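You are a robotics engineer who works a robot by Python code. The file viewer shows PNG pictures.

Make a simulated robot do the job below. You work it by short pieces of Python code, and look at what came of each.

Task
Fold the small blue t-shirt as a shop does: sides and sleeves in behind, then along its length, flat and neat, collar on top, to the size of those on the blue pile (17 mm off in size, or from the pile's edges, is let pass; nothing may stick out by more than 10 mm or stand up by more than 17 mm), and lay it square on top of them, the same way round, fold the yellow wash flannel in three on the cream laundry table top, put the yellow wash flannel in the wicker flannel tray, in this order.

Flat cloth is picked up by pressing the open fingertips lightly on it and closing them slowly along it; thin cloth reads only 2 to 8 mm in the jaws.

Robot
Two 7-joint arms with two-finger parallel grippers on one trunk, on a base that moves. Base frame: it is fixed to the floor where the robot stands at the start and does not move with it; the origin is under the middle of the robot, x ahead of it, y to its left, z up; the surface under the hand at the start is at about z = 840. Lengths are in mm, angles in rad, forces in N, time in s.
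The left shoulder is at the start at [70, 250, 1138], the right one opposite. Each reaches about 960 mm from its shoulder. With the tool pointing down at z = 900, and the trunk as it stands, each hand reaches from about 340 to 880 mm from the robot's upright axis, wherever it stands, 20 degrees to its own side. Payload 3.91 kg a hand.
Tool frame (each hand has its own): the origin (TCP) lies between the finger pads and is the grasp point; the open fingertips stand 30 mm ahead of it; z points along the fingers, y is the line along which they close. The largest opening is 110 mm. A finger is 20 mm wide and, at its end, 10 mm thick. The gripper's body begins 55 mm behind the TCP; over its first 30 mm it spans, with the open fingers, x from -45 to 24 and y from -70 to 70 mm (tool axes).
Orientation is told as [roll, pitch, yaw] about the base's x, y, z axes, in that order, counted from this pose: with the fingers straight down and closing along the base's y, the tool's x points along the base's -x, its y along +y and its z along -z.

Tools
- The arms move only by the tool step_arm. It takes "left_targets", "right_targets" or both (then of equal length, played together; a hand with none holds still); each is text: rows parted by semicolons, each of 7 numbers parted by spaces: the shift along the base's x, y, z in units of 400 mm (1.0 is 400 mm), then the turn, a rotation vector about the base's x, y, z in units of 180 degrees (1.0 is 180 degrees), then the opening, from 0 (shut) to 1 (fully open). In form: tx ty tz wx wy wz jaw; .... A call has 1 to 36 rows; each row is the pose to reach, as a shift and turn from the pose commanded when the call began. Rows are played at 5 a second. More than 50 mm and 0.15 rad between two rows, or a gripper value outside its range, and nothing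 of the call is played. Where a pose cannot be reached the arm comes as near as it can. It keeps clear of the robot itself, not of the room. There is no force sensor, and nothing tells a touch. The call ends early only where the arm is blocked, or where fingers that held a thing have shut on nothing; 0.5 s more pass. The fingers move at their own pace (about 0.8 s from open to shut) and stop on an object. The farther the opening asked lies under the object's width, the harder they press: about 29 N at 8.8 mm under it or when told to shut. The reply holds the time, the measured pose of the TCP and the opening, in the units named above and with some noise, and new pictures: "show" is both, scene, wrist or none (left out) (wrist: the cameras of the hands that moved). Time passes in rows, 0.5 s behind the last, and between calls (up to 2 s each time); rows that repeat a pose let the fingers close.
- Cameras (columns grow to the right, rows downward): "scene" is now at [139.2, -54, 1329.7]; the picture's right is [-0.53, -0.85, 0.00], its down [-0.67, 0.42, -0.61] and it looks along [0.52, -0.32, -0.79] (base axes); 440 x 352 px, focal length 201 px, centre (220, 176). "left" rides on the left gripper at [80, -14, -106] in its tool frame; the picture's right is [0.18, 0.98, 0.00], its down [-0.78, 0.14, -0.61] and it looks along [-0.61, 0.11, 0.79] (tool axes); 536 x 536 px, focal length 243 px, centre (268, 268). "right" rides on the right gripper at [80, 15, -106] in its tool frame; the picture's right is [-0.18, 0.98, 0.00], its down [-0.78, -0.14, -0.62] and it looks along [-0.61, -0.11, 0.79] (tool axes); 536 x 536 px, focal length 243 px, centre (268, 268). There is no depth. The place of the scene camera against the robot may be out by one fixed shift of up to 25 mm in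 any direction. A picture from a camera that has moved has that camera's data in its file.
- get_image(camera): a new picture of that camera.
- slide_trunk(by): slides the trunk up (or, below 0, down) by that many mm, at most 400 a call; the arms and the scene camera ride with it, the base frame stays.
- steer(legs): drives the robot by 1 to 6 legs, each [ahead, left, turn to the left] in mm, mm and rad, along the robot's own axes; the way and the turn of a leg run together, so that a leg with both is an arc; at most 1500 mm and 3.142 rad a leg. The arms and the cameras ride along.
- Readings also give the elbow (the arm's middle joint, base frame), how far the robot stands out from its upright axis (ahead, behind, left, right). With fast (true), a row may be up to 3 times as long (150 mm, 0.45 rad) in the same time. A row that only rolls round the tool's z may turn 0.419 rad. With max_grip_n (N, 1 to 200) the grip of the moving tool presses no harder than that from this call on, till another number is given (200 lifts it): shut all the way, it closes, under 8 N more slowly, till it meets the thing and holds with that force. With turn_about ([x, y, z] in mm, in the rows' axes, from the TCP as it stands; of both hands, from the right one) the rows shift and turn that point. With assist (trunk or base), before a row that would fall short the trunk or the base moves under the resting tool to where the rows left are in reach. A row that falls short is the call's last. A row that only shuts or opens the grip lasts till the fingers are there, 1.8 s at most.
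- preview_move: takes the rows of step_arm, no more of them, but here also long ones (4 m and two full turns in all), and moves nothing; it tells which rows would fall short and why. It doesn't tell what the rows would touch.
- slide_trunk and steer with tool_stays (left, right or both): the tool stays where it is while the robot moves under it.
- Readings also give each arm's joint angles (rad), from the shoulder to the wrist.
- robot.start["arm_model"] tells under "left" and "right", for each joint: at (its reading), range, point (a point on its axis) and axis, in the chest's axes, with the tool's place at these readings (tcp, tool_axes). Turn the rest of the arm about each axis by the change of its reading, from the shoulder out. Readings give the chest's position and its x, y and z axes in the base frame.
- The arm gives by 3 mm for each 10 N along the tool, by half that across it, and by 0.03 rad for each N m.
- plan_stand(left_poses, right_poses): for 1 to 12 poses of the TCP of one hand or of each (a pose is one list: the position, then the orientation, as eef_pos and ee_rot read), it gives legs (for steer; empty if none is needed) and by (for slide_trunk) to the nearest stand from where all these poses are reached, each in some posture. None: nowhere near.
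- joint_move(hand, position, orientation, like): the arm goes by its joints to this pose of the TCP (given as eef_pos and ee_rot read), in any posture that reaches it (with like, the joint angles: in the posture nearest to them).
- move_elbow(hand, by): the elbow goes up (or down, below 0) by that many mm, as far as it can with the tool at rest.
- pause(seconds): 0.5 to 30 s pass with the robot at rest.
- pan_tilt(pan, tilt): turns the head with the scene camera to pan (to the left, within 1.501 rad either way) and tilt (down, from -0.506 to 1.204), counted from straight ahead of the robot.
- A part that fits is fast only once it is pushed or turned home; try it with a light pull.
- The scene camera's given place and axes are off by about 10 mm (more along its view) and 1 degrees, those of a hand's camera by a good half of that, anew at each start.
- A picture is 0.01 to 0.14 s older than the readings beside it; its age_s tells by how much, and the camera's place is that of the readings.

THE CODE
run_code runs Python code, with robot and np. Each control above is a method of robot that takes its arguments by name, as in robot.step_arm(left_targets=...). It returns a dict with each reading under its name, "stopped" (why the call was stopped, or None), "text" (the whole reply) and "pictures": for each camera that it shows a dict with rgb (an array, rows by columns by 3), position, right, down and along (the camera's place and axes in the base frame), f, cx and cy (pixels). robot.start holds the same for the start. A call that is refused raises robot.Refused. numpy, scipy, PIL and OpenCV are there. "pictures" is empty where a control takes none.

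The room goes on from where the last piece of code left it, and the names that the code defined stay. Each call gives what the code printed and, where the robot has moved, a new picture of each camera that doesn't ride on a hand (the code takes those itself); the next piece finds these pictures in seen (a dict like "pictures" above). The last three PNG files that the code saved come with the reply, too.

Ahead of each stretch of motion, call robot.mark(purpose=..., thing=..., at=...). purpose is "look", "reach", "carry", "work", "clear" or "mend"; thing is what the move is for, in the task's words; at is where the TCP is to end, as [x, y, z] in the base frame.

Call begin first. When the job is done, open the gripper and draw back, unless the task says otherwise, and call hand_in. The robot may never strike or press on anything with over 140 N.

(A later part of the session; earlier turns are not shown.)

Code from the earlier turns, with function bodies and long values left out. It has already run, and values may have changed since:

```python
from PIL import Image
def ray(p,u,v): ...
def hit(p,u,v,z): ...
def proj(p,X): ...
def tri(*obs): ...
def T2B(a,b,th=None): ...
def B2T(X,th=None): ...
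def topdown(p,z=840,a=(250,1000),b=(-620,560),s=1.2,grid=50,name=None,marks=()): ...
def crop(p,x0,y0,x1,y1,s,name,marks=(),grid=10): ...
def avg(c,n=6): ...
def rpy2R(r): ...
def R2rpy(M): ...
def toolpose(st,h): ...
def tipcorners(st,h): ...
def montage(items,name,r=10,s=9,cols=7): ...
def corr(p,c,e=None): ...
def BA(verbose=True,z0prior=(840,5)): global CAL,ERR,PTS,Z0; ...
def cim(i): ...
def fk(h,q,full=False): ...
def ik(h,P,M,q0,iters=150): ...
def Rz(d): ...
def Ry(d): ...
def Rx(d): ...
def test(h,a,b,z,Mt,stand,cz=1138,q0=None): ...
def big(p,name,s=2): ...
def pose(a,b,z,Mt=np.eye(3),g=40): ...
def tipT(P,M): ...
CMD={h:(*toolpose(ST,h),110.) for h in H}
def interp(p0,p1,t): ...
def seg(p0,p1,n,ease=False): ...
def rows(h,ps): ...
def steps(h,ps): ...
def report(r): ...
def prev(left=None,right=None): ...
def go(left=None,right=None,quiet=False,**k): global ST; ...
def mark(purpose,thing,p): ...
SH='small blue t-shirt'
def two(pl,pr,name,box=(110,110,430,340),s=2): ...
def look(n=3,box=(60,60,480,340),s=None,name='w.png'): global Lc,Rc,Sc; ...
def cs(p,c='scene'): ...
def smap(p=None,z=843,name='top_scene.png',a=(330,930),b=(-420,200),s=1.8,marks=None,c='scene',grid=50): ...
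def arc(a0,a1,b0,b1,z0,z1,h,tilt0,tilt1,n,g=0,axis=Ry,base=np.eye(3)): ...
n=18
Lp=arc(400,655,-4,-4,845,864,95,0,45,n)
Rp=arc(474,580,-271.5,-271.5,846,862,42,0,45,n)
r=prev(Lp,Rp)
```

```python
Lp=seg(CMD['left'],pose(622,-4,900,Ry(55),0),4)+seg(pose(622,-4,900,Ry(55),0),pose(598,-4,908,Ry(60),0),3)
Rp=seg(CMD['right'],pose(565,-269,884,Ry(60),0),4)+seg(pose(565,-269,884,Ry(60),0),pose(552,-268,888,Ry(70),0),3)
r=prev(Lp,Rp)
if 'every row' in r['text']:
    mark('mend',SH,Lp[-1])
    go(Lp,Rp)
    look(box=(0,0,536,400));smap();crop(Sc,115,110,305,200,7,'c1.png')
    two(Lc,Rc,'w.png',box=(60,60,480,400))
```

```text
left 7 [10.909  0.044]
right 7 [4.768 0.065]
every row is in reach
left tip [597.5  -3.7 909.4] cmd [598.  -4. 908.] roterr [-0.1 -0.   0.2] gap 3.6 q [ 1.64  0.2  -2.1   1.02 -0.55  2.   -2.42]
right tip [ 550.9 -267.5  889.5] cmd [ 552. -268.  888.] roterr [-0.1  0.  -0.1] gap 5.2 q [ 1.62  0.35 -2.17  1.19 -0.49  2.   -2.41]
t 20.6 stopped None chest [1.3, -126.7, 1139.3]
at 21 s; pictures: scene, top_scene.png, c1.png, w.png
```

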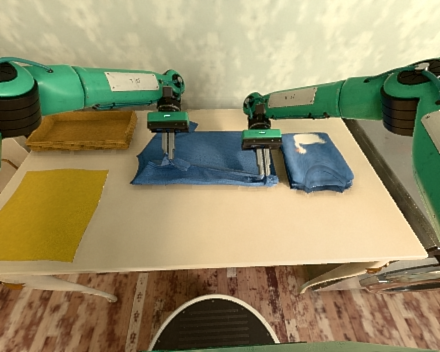

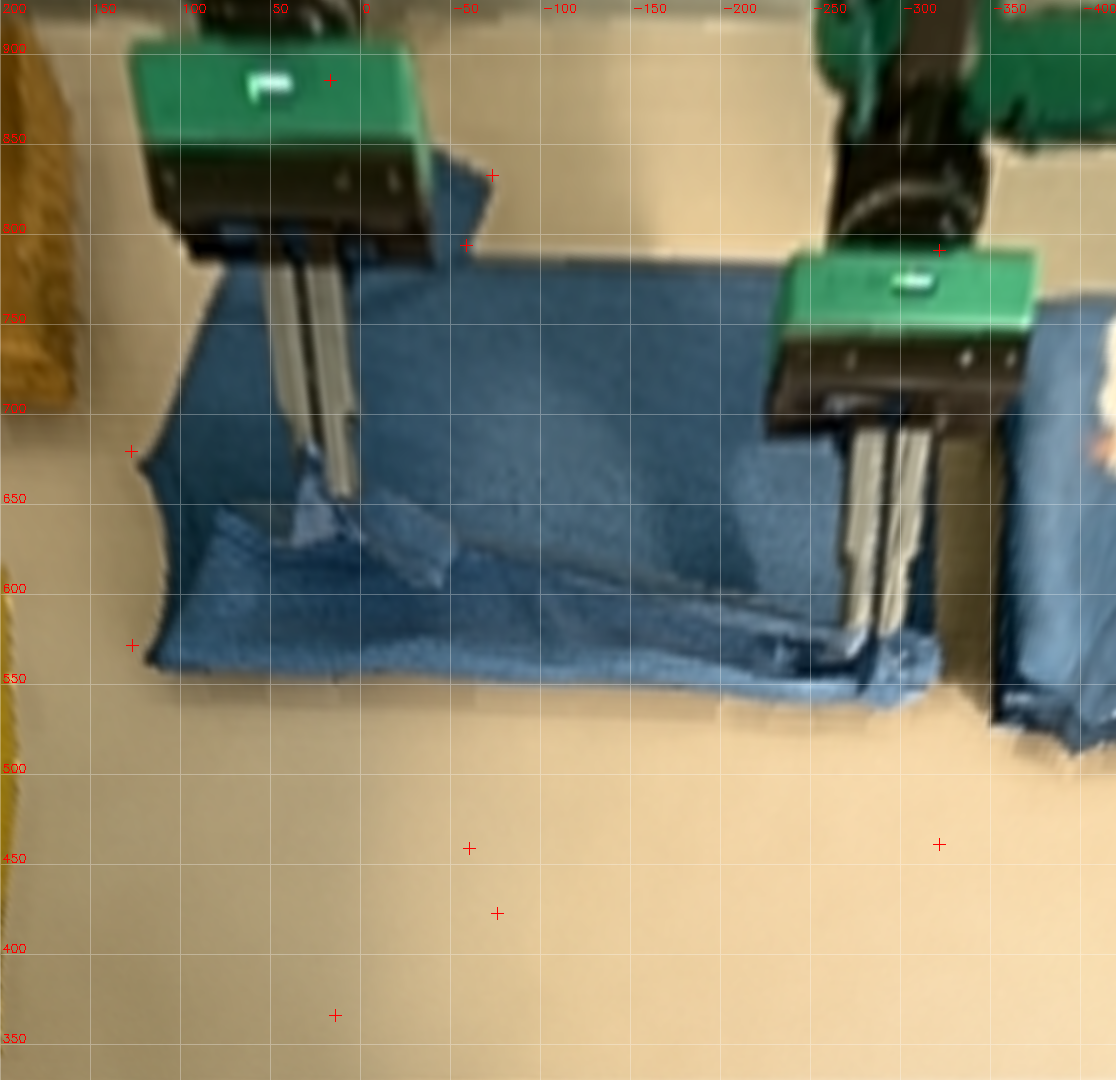

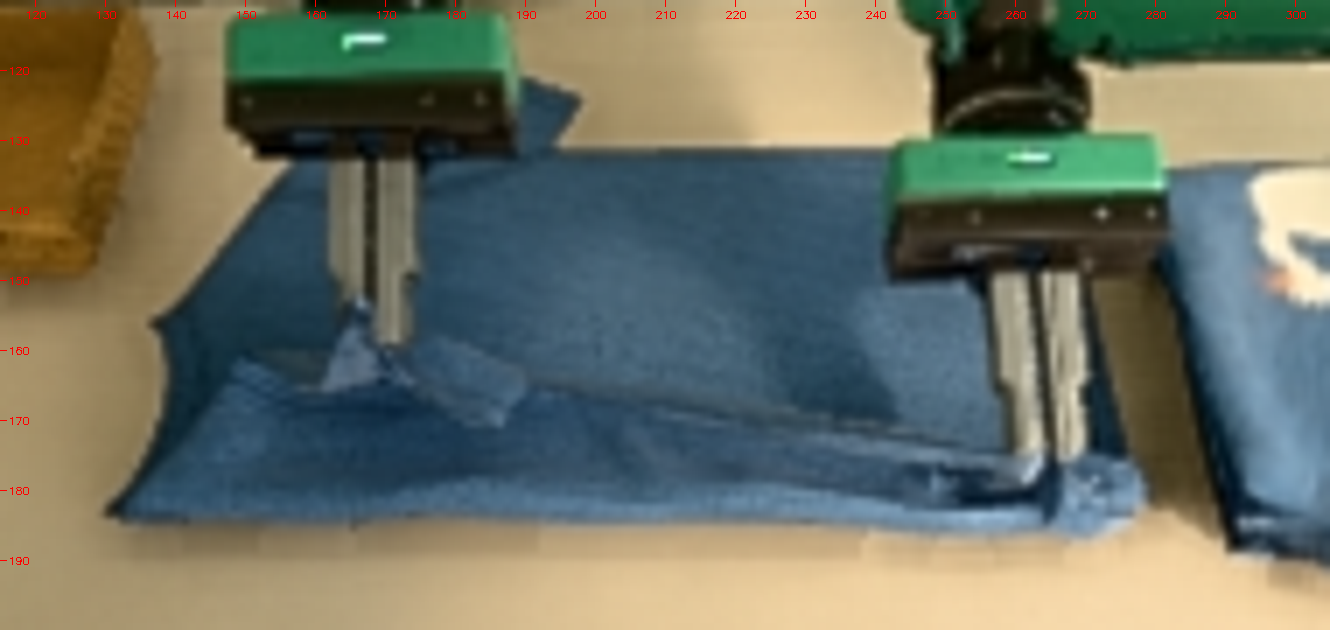

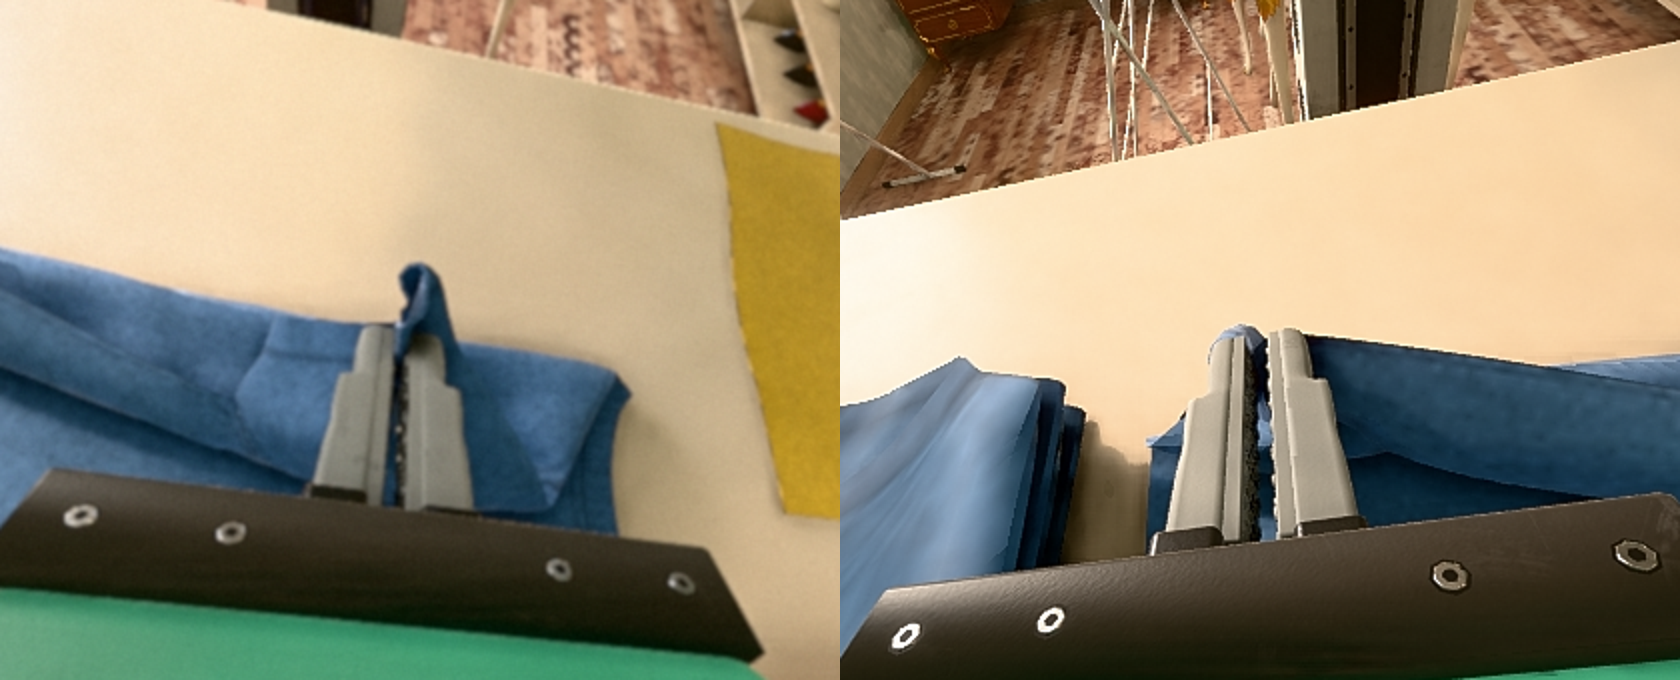

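```python
from scipy.interpolate import PchipInterpolator,CubicSpline
def curve(keys,n,g=0,ease=0.4):
    "keys: rows of (a,b,z,rx,ry,rz[,gap]) in table frame, fingertip; rotation = Rx@Ry@Rz; chord-length spline"
    K=np.array(keys,float)
    d=np.r_[0,np.cumsum(np.linalg.norm(np.diff(K[:,:3],axis=0),axis=1)+0.5*np.linalg.norm(np.diff(K[:,3:6],axis=0),axis=1)+1e-3)]
    f=PchipInterpolator(d/d[-1],K,axis=0)
    s=np.arange(1,n+1)/n;s=(1-ease)*s+ease*(1-np.cos(np.pi*s))/2
    return [pose(k[0],k[1],k[2],Rx(k[3])@Ry(k[4])@Rz(k[5]),k[6] if len(k)>6 else g) for k in f(s)]
n=13
Lp=curve([(598,-4,908,0,60,0),(545,-4,935,0,38,0),(480,-4,925,0,15,0),(425,-4,885,0,3,0),(400,-4,848,0,0,0)],n)+[pose(400,-4,843,g=0)]
Rp=curve([(552,-268,888,0,70,0),(530,-269,892,0,45,0),(505,-270,885,0,18,0),(484,-271,868,0,3,0),(474,-271.5,849,0,0,0)],n)+[pose(474,-271.5,844,g=0)]
for g in (14,27,40):
    Lp.append(pose(400,-4,843,g=g));Rp.append(pose(474,-289+(40-g)/2,844,g=g))
r=prev(Lp,Rp)
if 'every row' in r['text']:
    mark('mend',SH,Lp[-1])
    go(Lp,Rp)
    look();smap()
```

```text
left 17 [25.28   0.137]
right 17 [11.746  0.154]
every row is in reach
Traceback (most recent call last):
  File "code22", line 18, in <module>
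    go(Lp,Rp)
    ~~^^^^^^^
  File "code13", line 44, in go
    r=robot.step_arm(**kw,**k);ST=r
Refused: row 6 steps farther than a row can; nothing moved
at 21 s; pictures: scene
```

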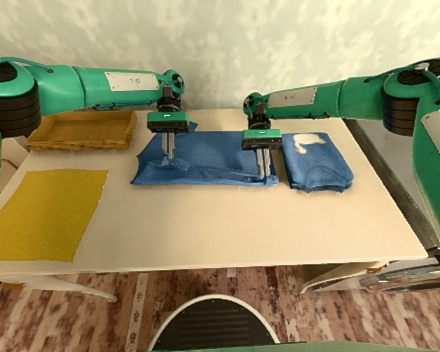

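```python
n=15
Lp=curve([(598,-4,908,0,60,0),(545,-4,935,0,38,0),(480,-4,925,0,15,0),(425,-4,885,0,3,0),(400,-4,848,0,0,0)],n)+[pose(400,-4,843,g=0)]
Rp=curve([(552,-268,888,0,70,0),(530,-269,892,0,45,0),(505,-270,885,0,18,0),(484,-271,868,0,3,0),(474,-271.5,849,0,0,0)],n)+[pose(474,-271.5,844,g=0)]
for g in (14,27,40):
    Lp.append(pose(400,-4,843,g=g));Rp.append(pose(474,-289+(40-g)/2,844,g=g))
print(steps('left',Lp),steps('right',Rp))
mark('mend',SH,Lp[-1])
go(Lp,Rp)
look();smap();
```

```text
(np.float64(22.005277078057496), np.float64(0.11897889419581183)) (np.float64(10.232096890992912), np.float64(0.13284187001690886))
left tip [398.8  -4.2 844.4] cmd [400.  -4. 843.] roterr [-0.1 -0.1  0.2] gap 39.6 q [ 2.01  0.42 -2.26  2.39 -1.65  0.94 -1.3 ]
right tip [ 472.7 -288.3  846.4] cmd [ 474. -289.  844.] roterr [0.1 0.  0.1] gap 39.8 q [ 1.91  0.74 -2.18  2.27 -1.62  1.12 -1.67]
t 24.8 stopped None chest [-0.7, -126.5, 1137.3]
at 25 s; pictures: scene, w.png, top_scene.png
```

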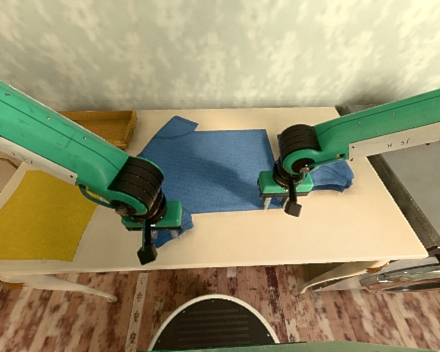

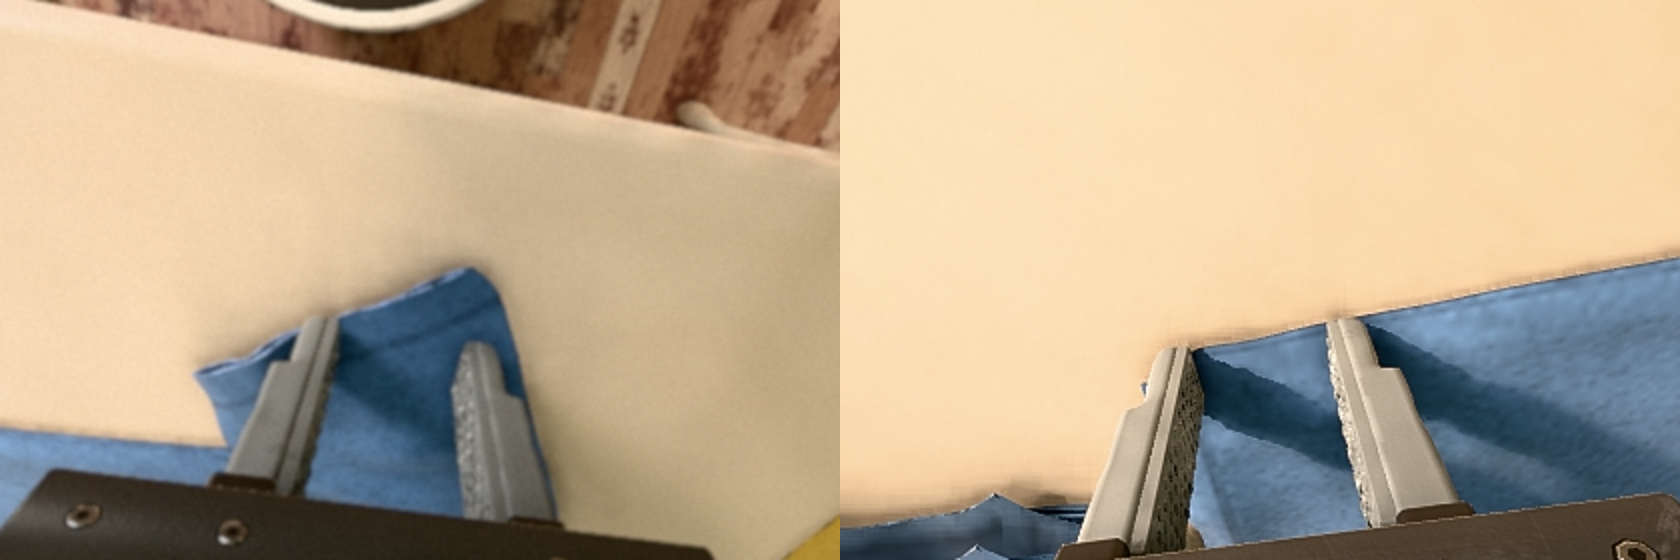

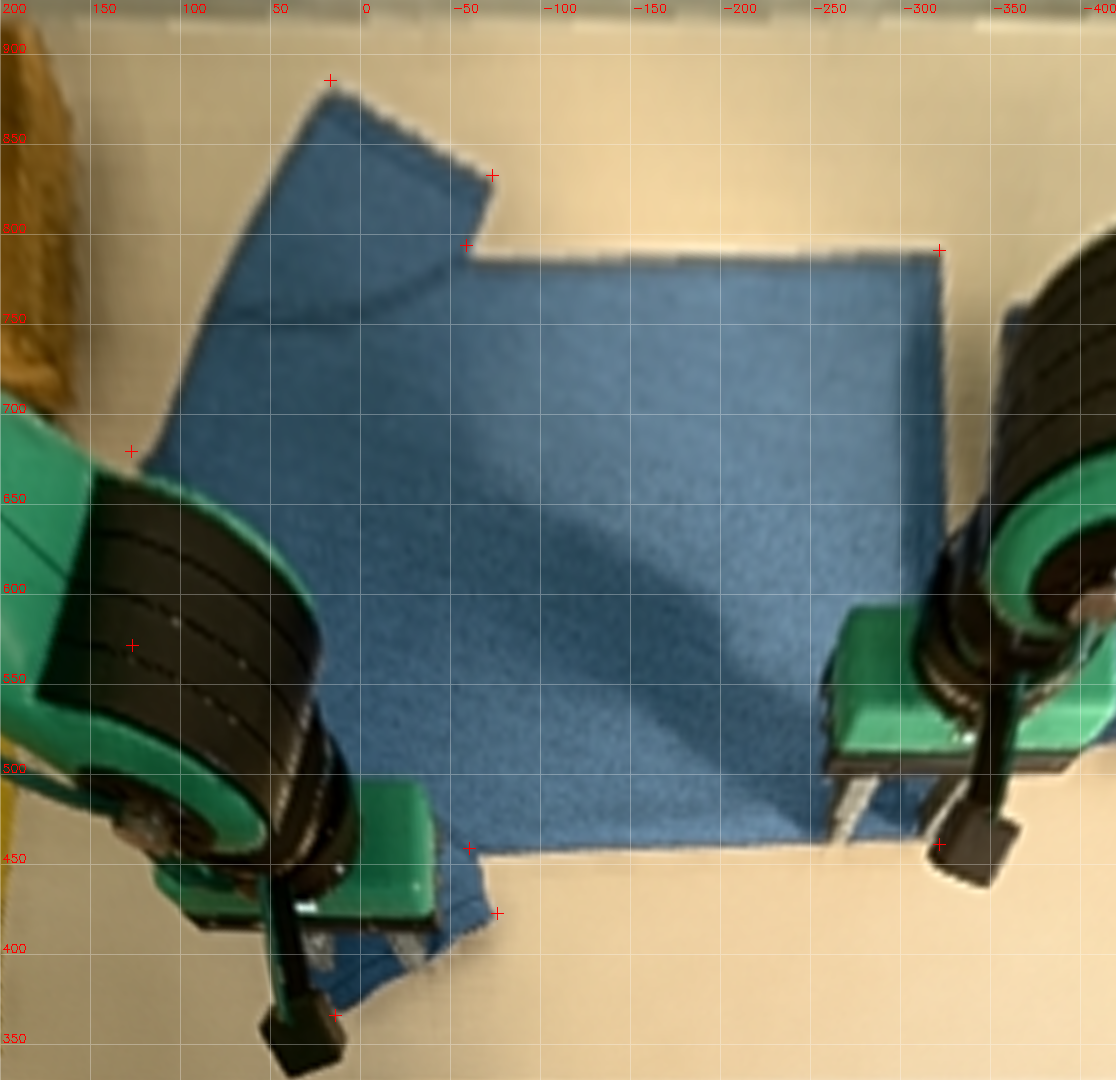

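```python
n=17
Lp=[pose(400,-4,854,g=40)]+curve([(400,-4,854,0,0,0,40),(400,-7,864,0,0,40,34),(402,-13,864,0,0,122,27)],n,ease=0.1)
Rp=[pose(474,-289,855,g=40)]+curve([(474,-289,855,0,0,0,40),(476,-291,864,0,0,-30,34),(480,-297,864,0,0,-90,27)],n,ease=0.1)
r=prev(Lp,Rp)
if 'every row' in r['text']:
    mark('mend',SH,Lp[-1])
    go(Lp,Rp)
    look();
    a=topdown(cs(Lc,'left'),z=844,a=(340,480),b=(-90,50),s=5,grid=10)
    b=topdown(cs(Rc,'right'),z=844,a=(420,560),b=(-360,-220),s=5,grid=10)
    Image.fromarray(np.hstack([a,b])).save('t.png')
```

```text
left 18 [11.     0.145]
right 18 [11.     0.107]
every row is in reach
left tip [401.2 -13.4 864.5] cmd [402. -13. 864.] roterr [0.2 0.2 0.1] gap 27.6 q [ 2.05  0.41 -2.22  2.38 -1.56  0.96  0.8 ]
right tip [ 479.  -297.5  865.3] cmd [ 480. -297.  864.] roterr [-0.3  0.1 -0.3] gap 27.8 q [ 1.94  0.78 -2.16  2.27 -1.57  1.17 -0.14]
t 29.0 stopped None chest [-0.4, -126.7, 1137.3]
at 29 s; pictures: scene, w.png, t.png
```

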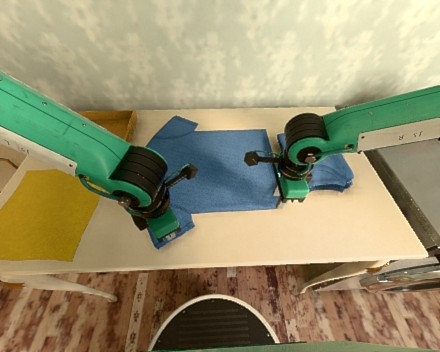

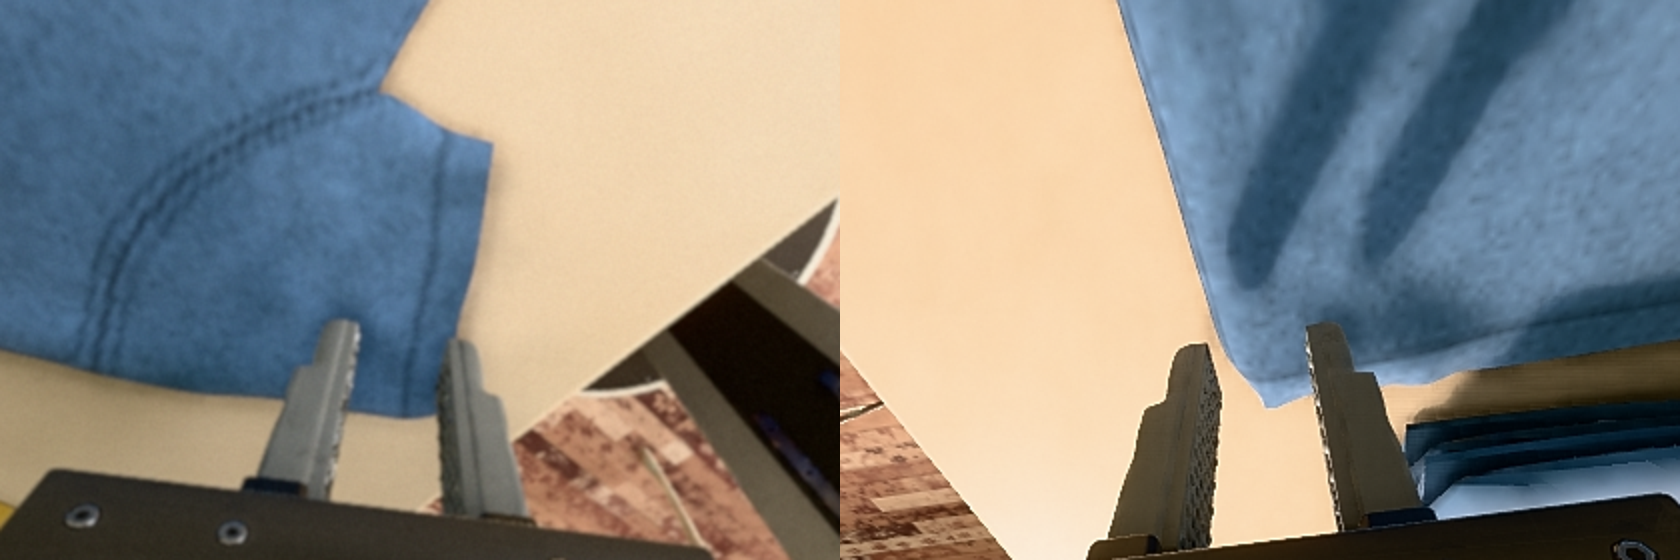

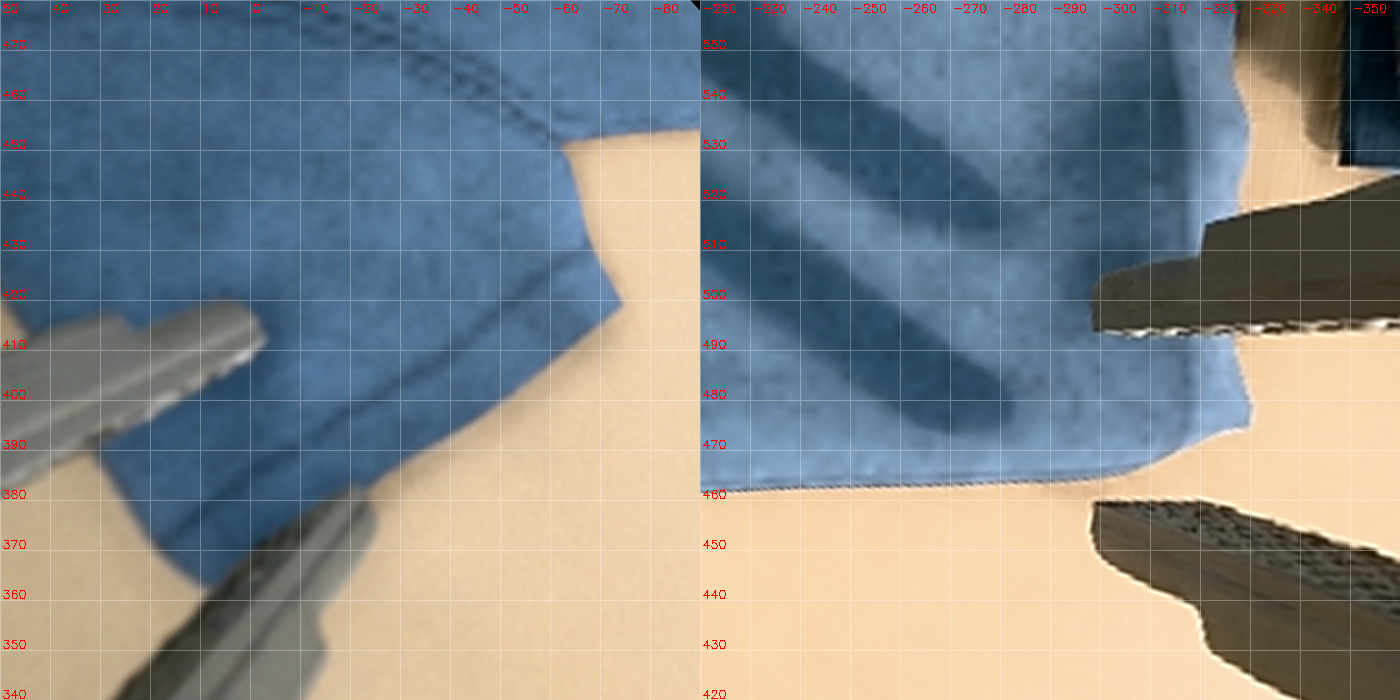

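```python
def pinch(a,b,z,yaw,inward,g0=27,down=(10,4,1.5),gend=5,nclose=5,zc=None):
    "press at (a,b), then close with the inner finger standing; inward = direction (deg) from outer to inner finger"
    n=np.array([np.cos(np.radians(inward)),np.sin(np.radians(inward))])
    M=Rz(yaw) if np.isscalar(yaw) else yaw
    out=[pose(a,b,z+d,M,g0) for d in (*down,0)]
    for g in list(np.linspace(g0,gend,nclose+1)[1:])+[0]:
        s=(g0-max(g,gend))/2
        out.append(pose(a+s*n[0],b+s*n[1],z,M,g))
    return out
Lp=pinch(399.5,-12,841.5,122,32);Rp=pinch(484,-298,842.5,-90,0)
mark('reach',SH,Lp[-1])
go(Lp,Rp)
look();smap();
```

```text
left tip [407.   -6.4 844.2] cmd [408.8  -6.2 841.5] roterr [ 0.3  0.3 -0.1] gap 3.8 q [ 2.01  0.41 -2.26  2.36 -1.62  0.94  0.79]
right tip [ 493.7 -297.8  846. ] cmd [ 495.  -298.   842.5] roterr [-0.1 -0.2 -0.2] gap 2.5 q [ 1.9   0.76 -2.18  2.22 -1.61  1.13 -0.16]
t 31.4 stopped None chest [-1.2, -125.9, 1137.7]
at 31 s; pictures: scene, w.png, top_scene.png
```

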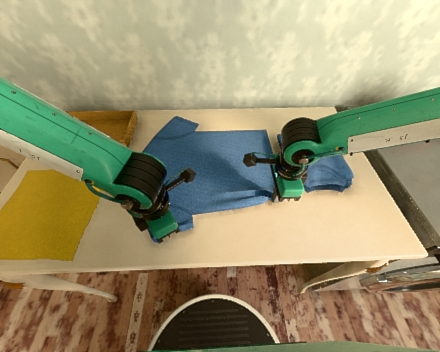

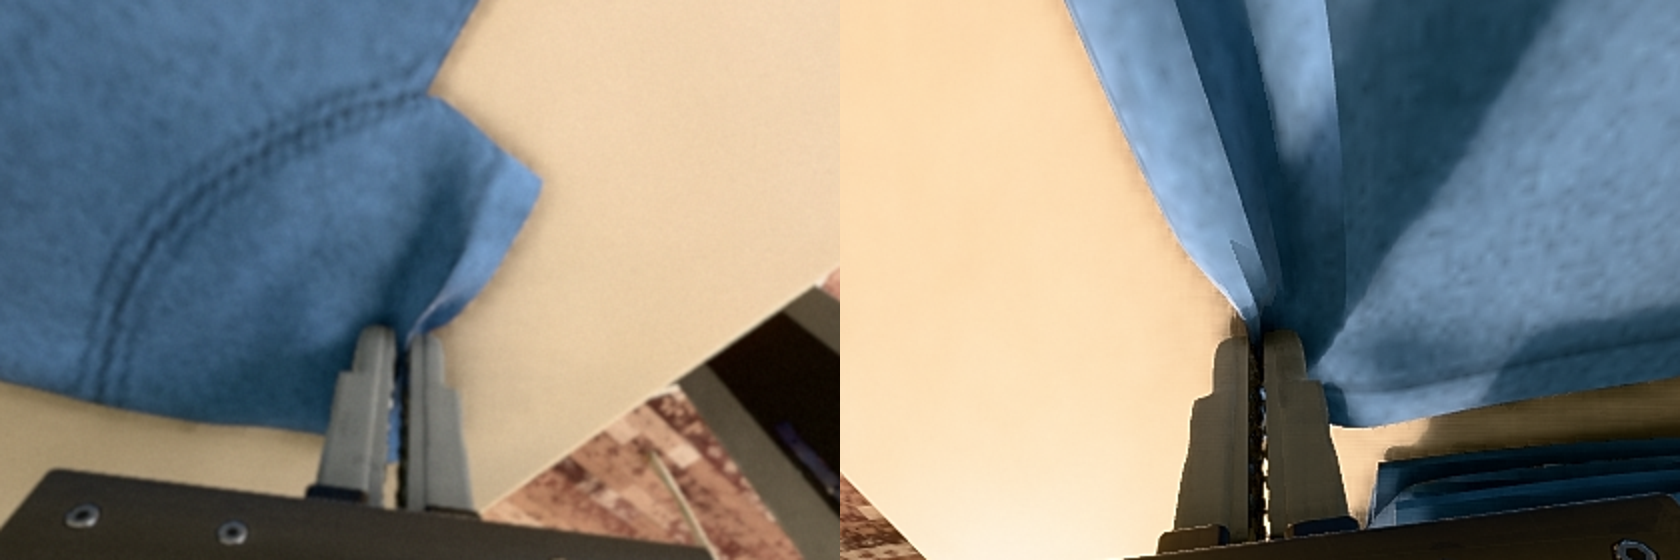

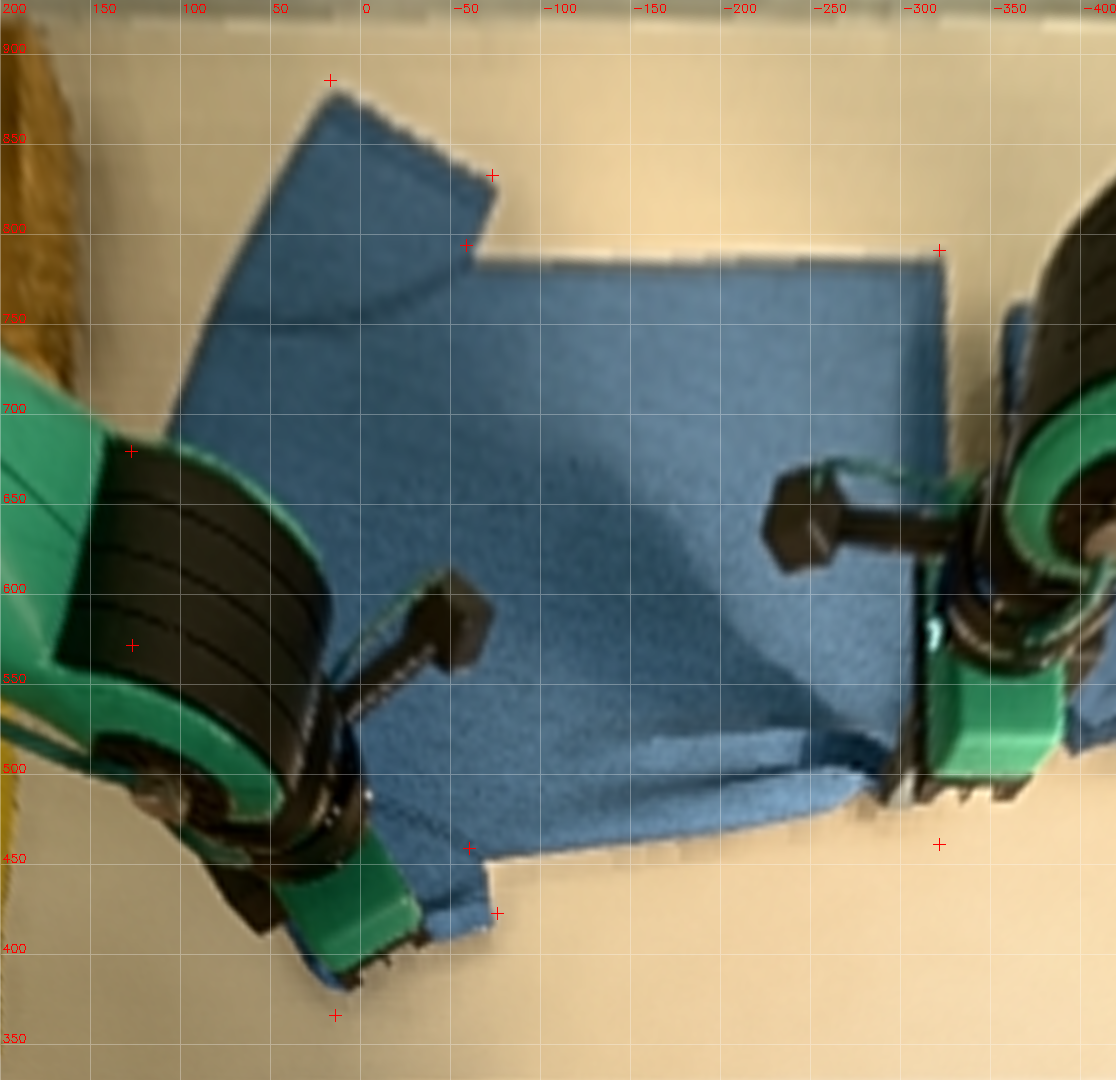

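```python
def arc2(p0,p1,h,Mf,n,g=0):
    p0=np.array(p0,float);p1=np.array(p1,float);out=[]
    for i in range(1,n+1):
        s=i/n;s=0.6*s+0.4*(1-np.cos(np.pi*s))/2;t=np.pi*s;u=(1-np.cos(t))/2
        xy=p0[:2]+(p1[:2]-p0[:2])*u
        out.append(pose(xy[0],xy[1],p0[2]+(p1[2]-p0[2])*s+h*np.sin(t),Mf(s),g))
    return out
n=17
Lp=arc2((408.8,-6,845),(634,-6,862),88,lambda s:Rz(32-64*s)@Ry(35*s)@Rz(90),n)
Rp=arc2((495,-298,846),(559,-298,860),27,lambda s:Ry(35*s)@Rz(-90),n)
r=prev(Lp,Rp)
if 'every row' in r['text']:
    mark('work',SH,Lp[-1])
    go(Lp,Rp)
    look(box=(60,0,480,360));smap()
```

```text
left 17 [26.77   0.092]
right 17 [8.527 0.044]
every row is in reach
left tip [632.9  -5.6 862.8] cmd [634.  -6. 862.] roterr [ 0.3  0.3 -0.1] gap 3.4 q [ 1.7   0.16 -2.06  1.18 -1.06  1.77 -1.23]
right tip [ 557.9 -298.4  861.3] cmd [ 559. -298.  860.] roterr [-0.2  0.1 -0. ] gap 2.1 q [ 1.74  0.58 -2.08  1.59 -0.94  1.55 -0.72]
t 35.3 stopped None chest [0.8, -127.3, 1137.1]
at 36 s; pictures: scene, w.png, top_scene.png
```

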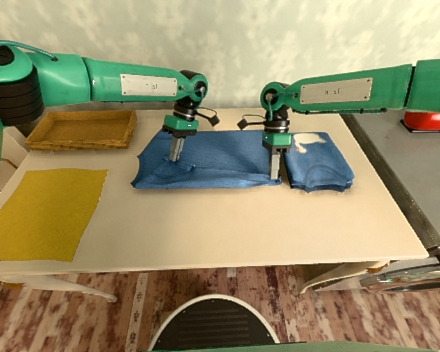

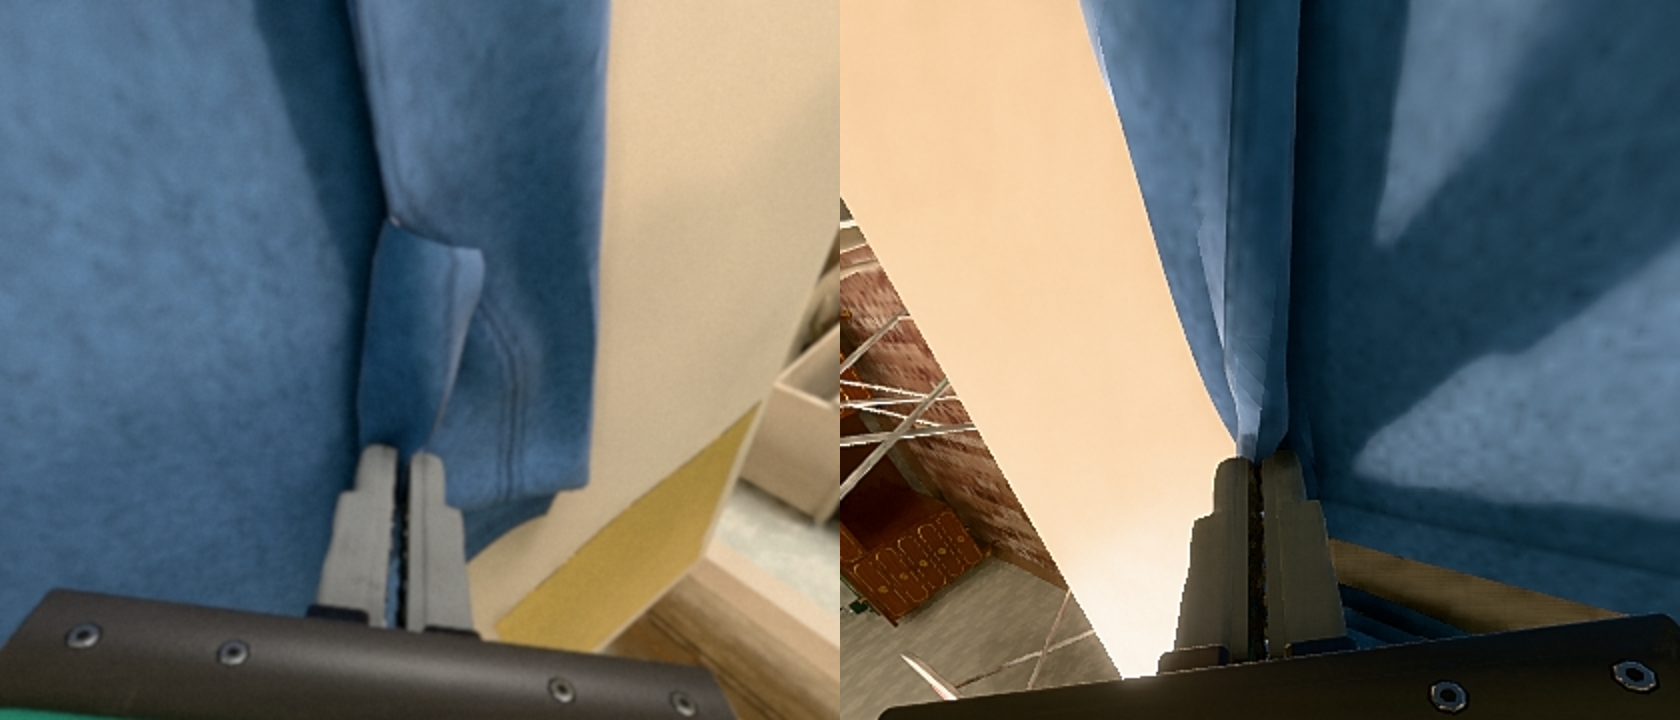

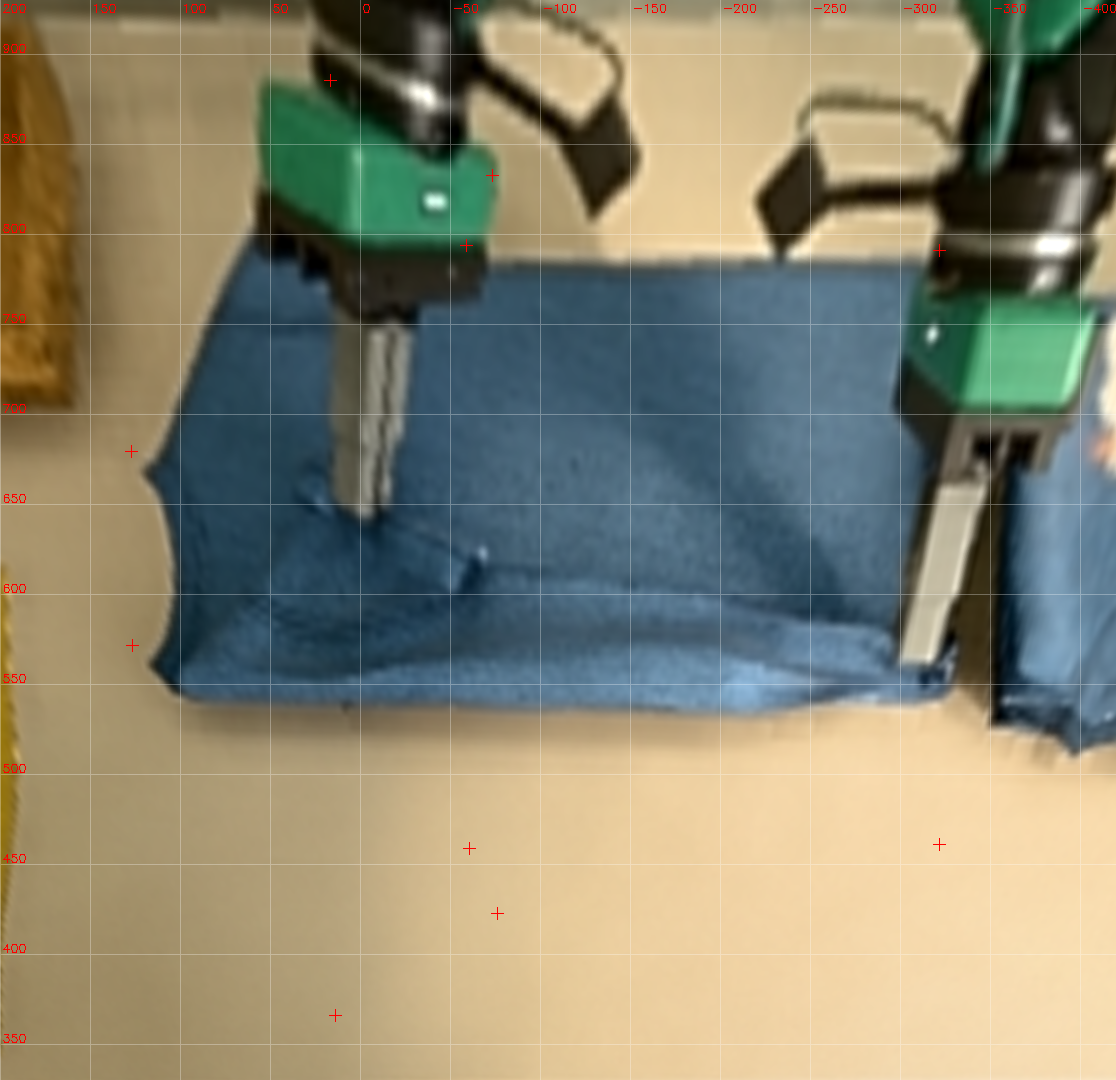

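```python
big(Lc,'left.png');big(Rc,'right.png');crop(Sc,115,110,305,200,7,'c1.png');
```

```text
at 36 s; pictures: left.png, right.png, c1.png
```

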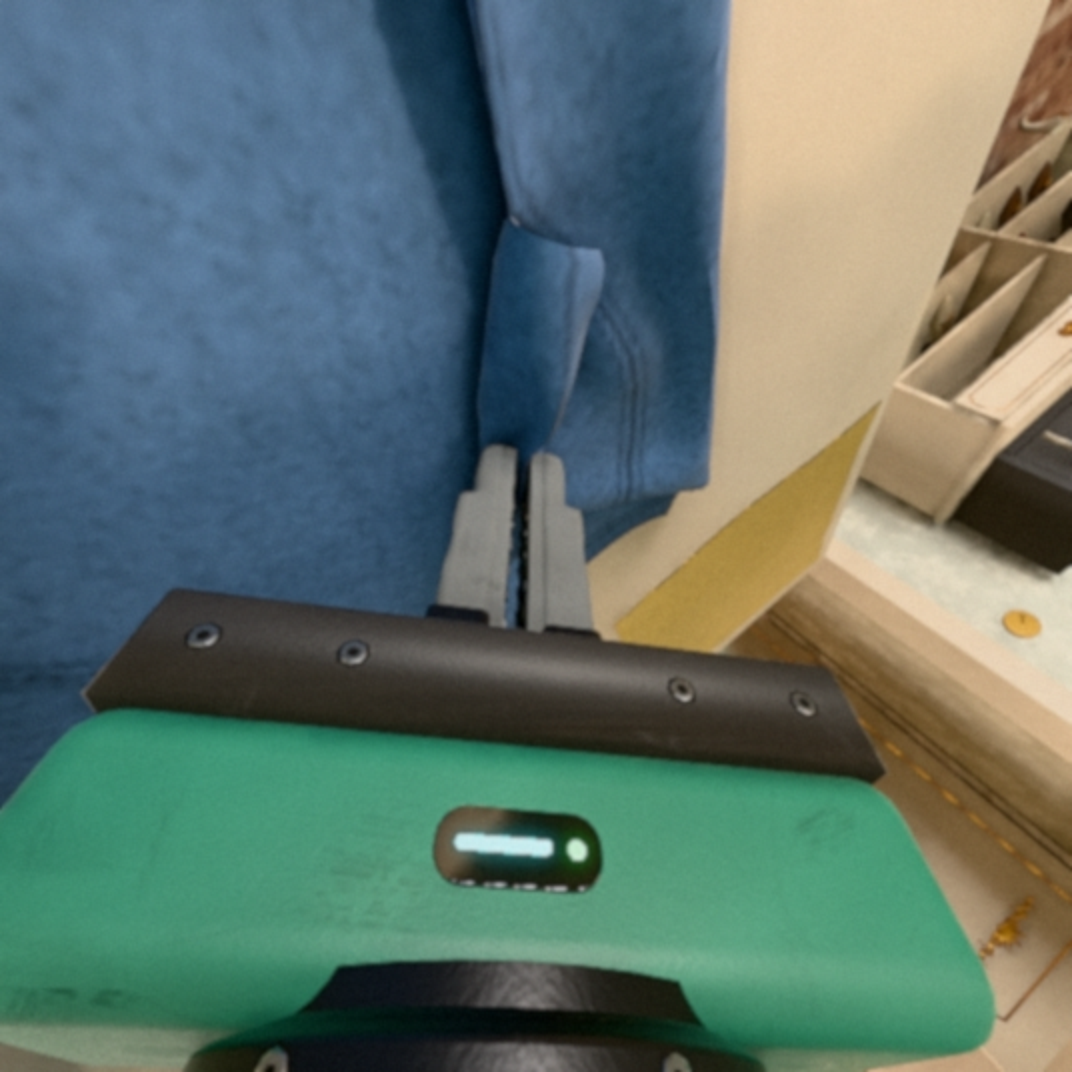

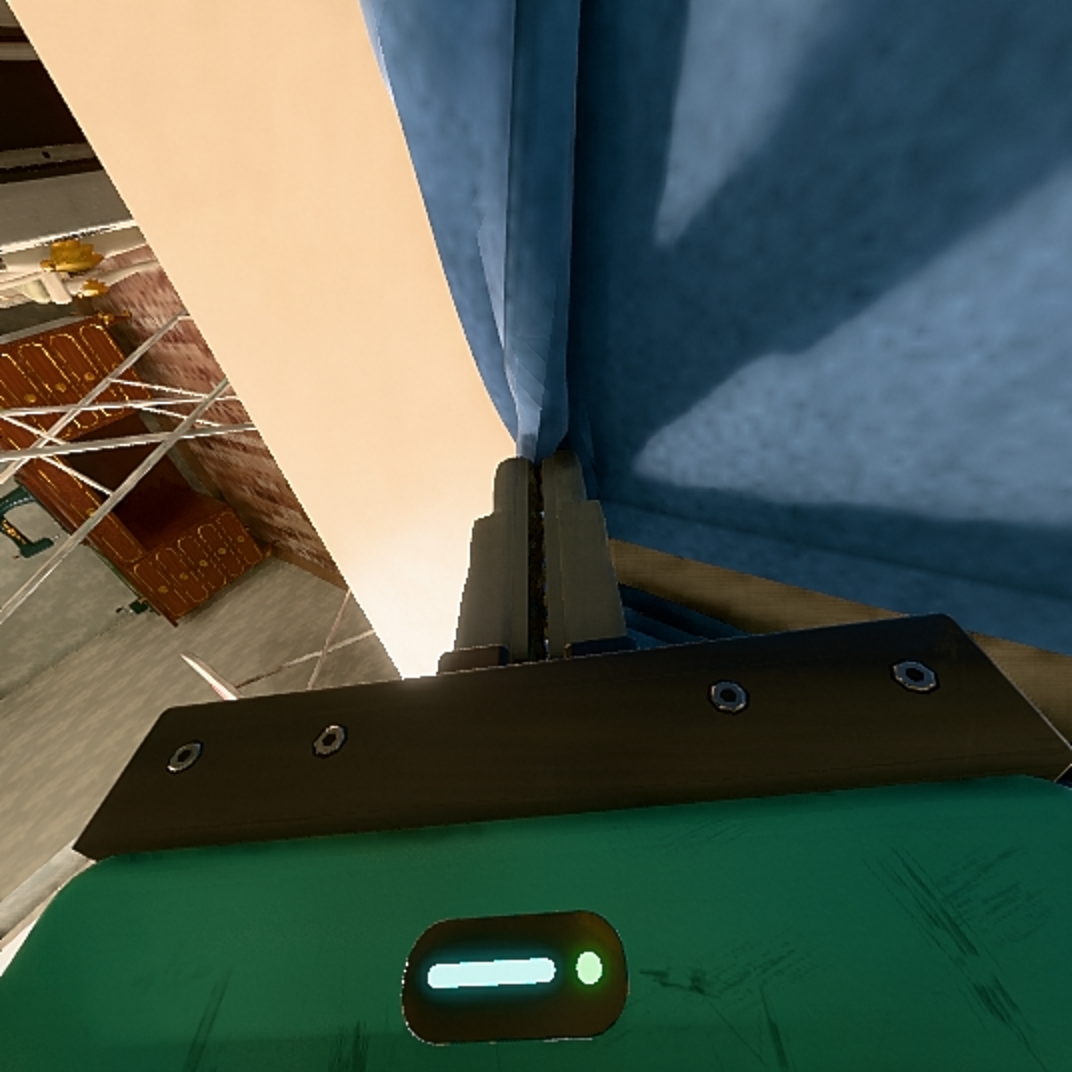

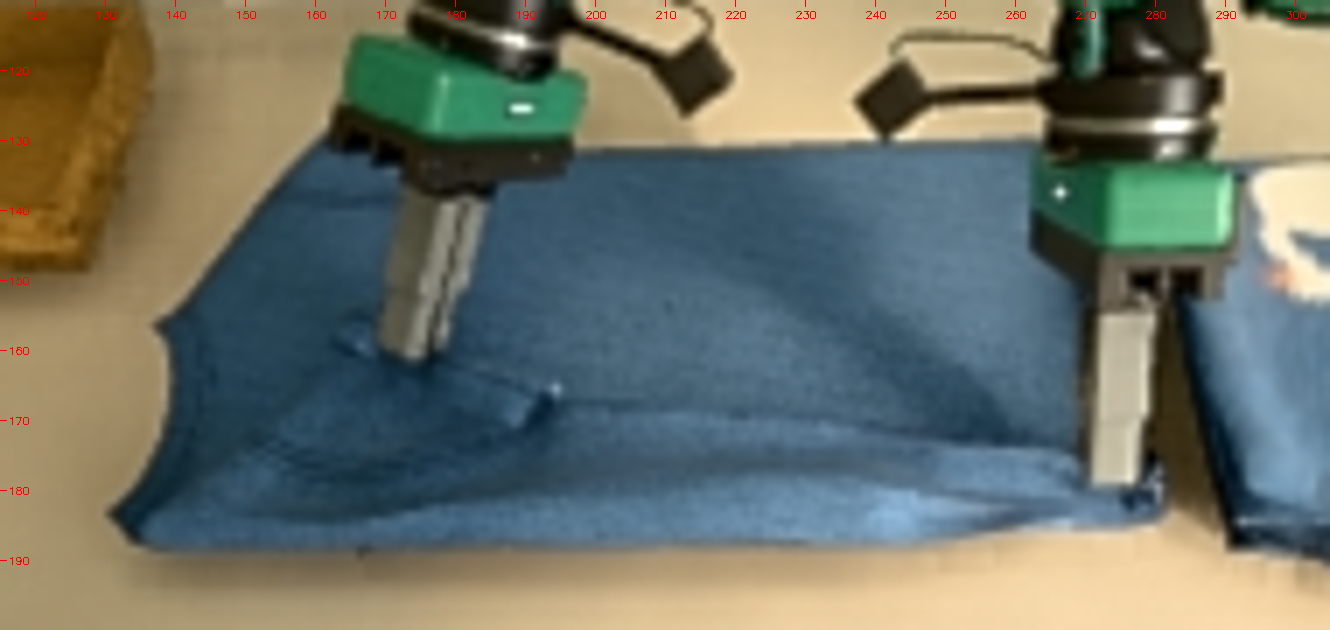

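```python
ML=Rz(-32)@Ry(35)@Rz(90);MR=Ry(35)@Rz(-90)
Lp=[pose(635,-6.5,862,ML,14),pose(644,-12,861,ML,16),pose(658,-20,861,ML,16),pose(676,-28,866,ML,16),pose(695,-30,882,Rz(-26)@Ry(30)@Rz(90),20),pose(715,-28,903,Rz(-20)@Ry(25)@Rz(90),24)]
Rp=[pose(561,-298,860,MR,14),pose(570,-298,860,MR,16),pose(584,-298,860,MR,16),pose(603,-298,865,MR,16),pose(625,-298,882,Ry(30)@Rz(-90),20),pose(650,-298,903,Ry(25)@Rz(-90),24)]
r=prev(Lp,Rp)
if 'every row' in r['text']:
    mark('clear',SH,Lp[-1])
    go(Lp,Rp)
    look(box=(0,0,536,360));smap();crop(Sc,115,110,305,200,7,'c1.png')
```

```text
left 6 [29.171  0.136]
right 6 [31.742  0.087]
every row is in reach
left tip [713.9 -27.3 903.5] cmd [715. -28. 903.] roterr [-0.1  0.1 -0.2] gap 23.6 q [ 1.72  0.1  -2.03  0.91 -1.02  1.73 -1.22]
right tip [ 647.9 -297.2  904.2] cmd [ 650. -298.  903.] roterr [-0.2  0.1 -0.2] gap 24.1 q [ 1.8   0.51 -2.04  1.39 -0.99  1.58 -0.81]
t 38.2 stopped None chest [1.1, -127.5, 1137.6]
at 38 s; pictures: scene, top_scene.png, c1.png
```

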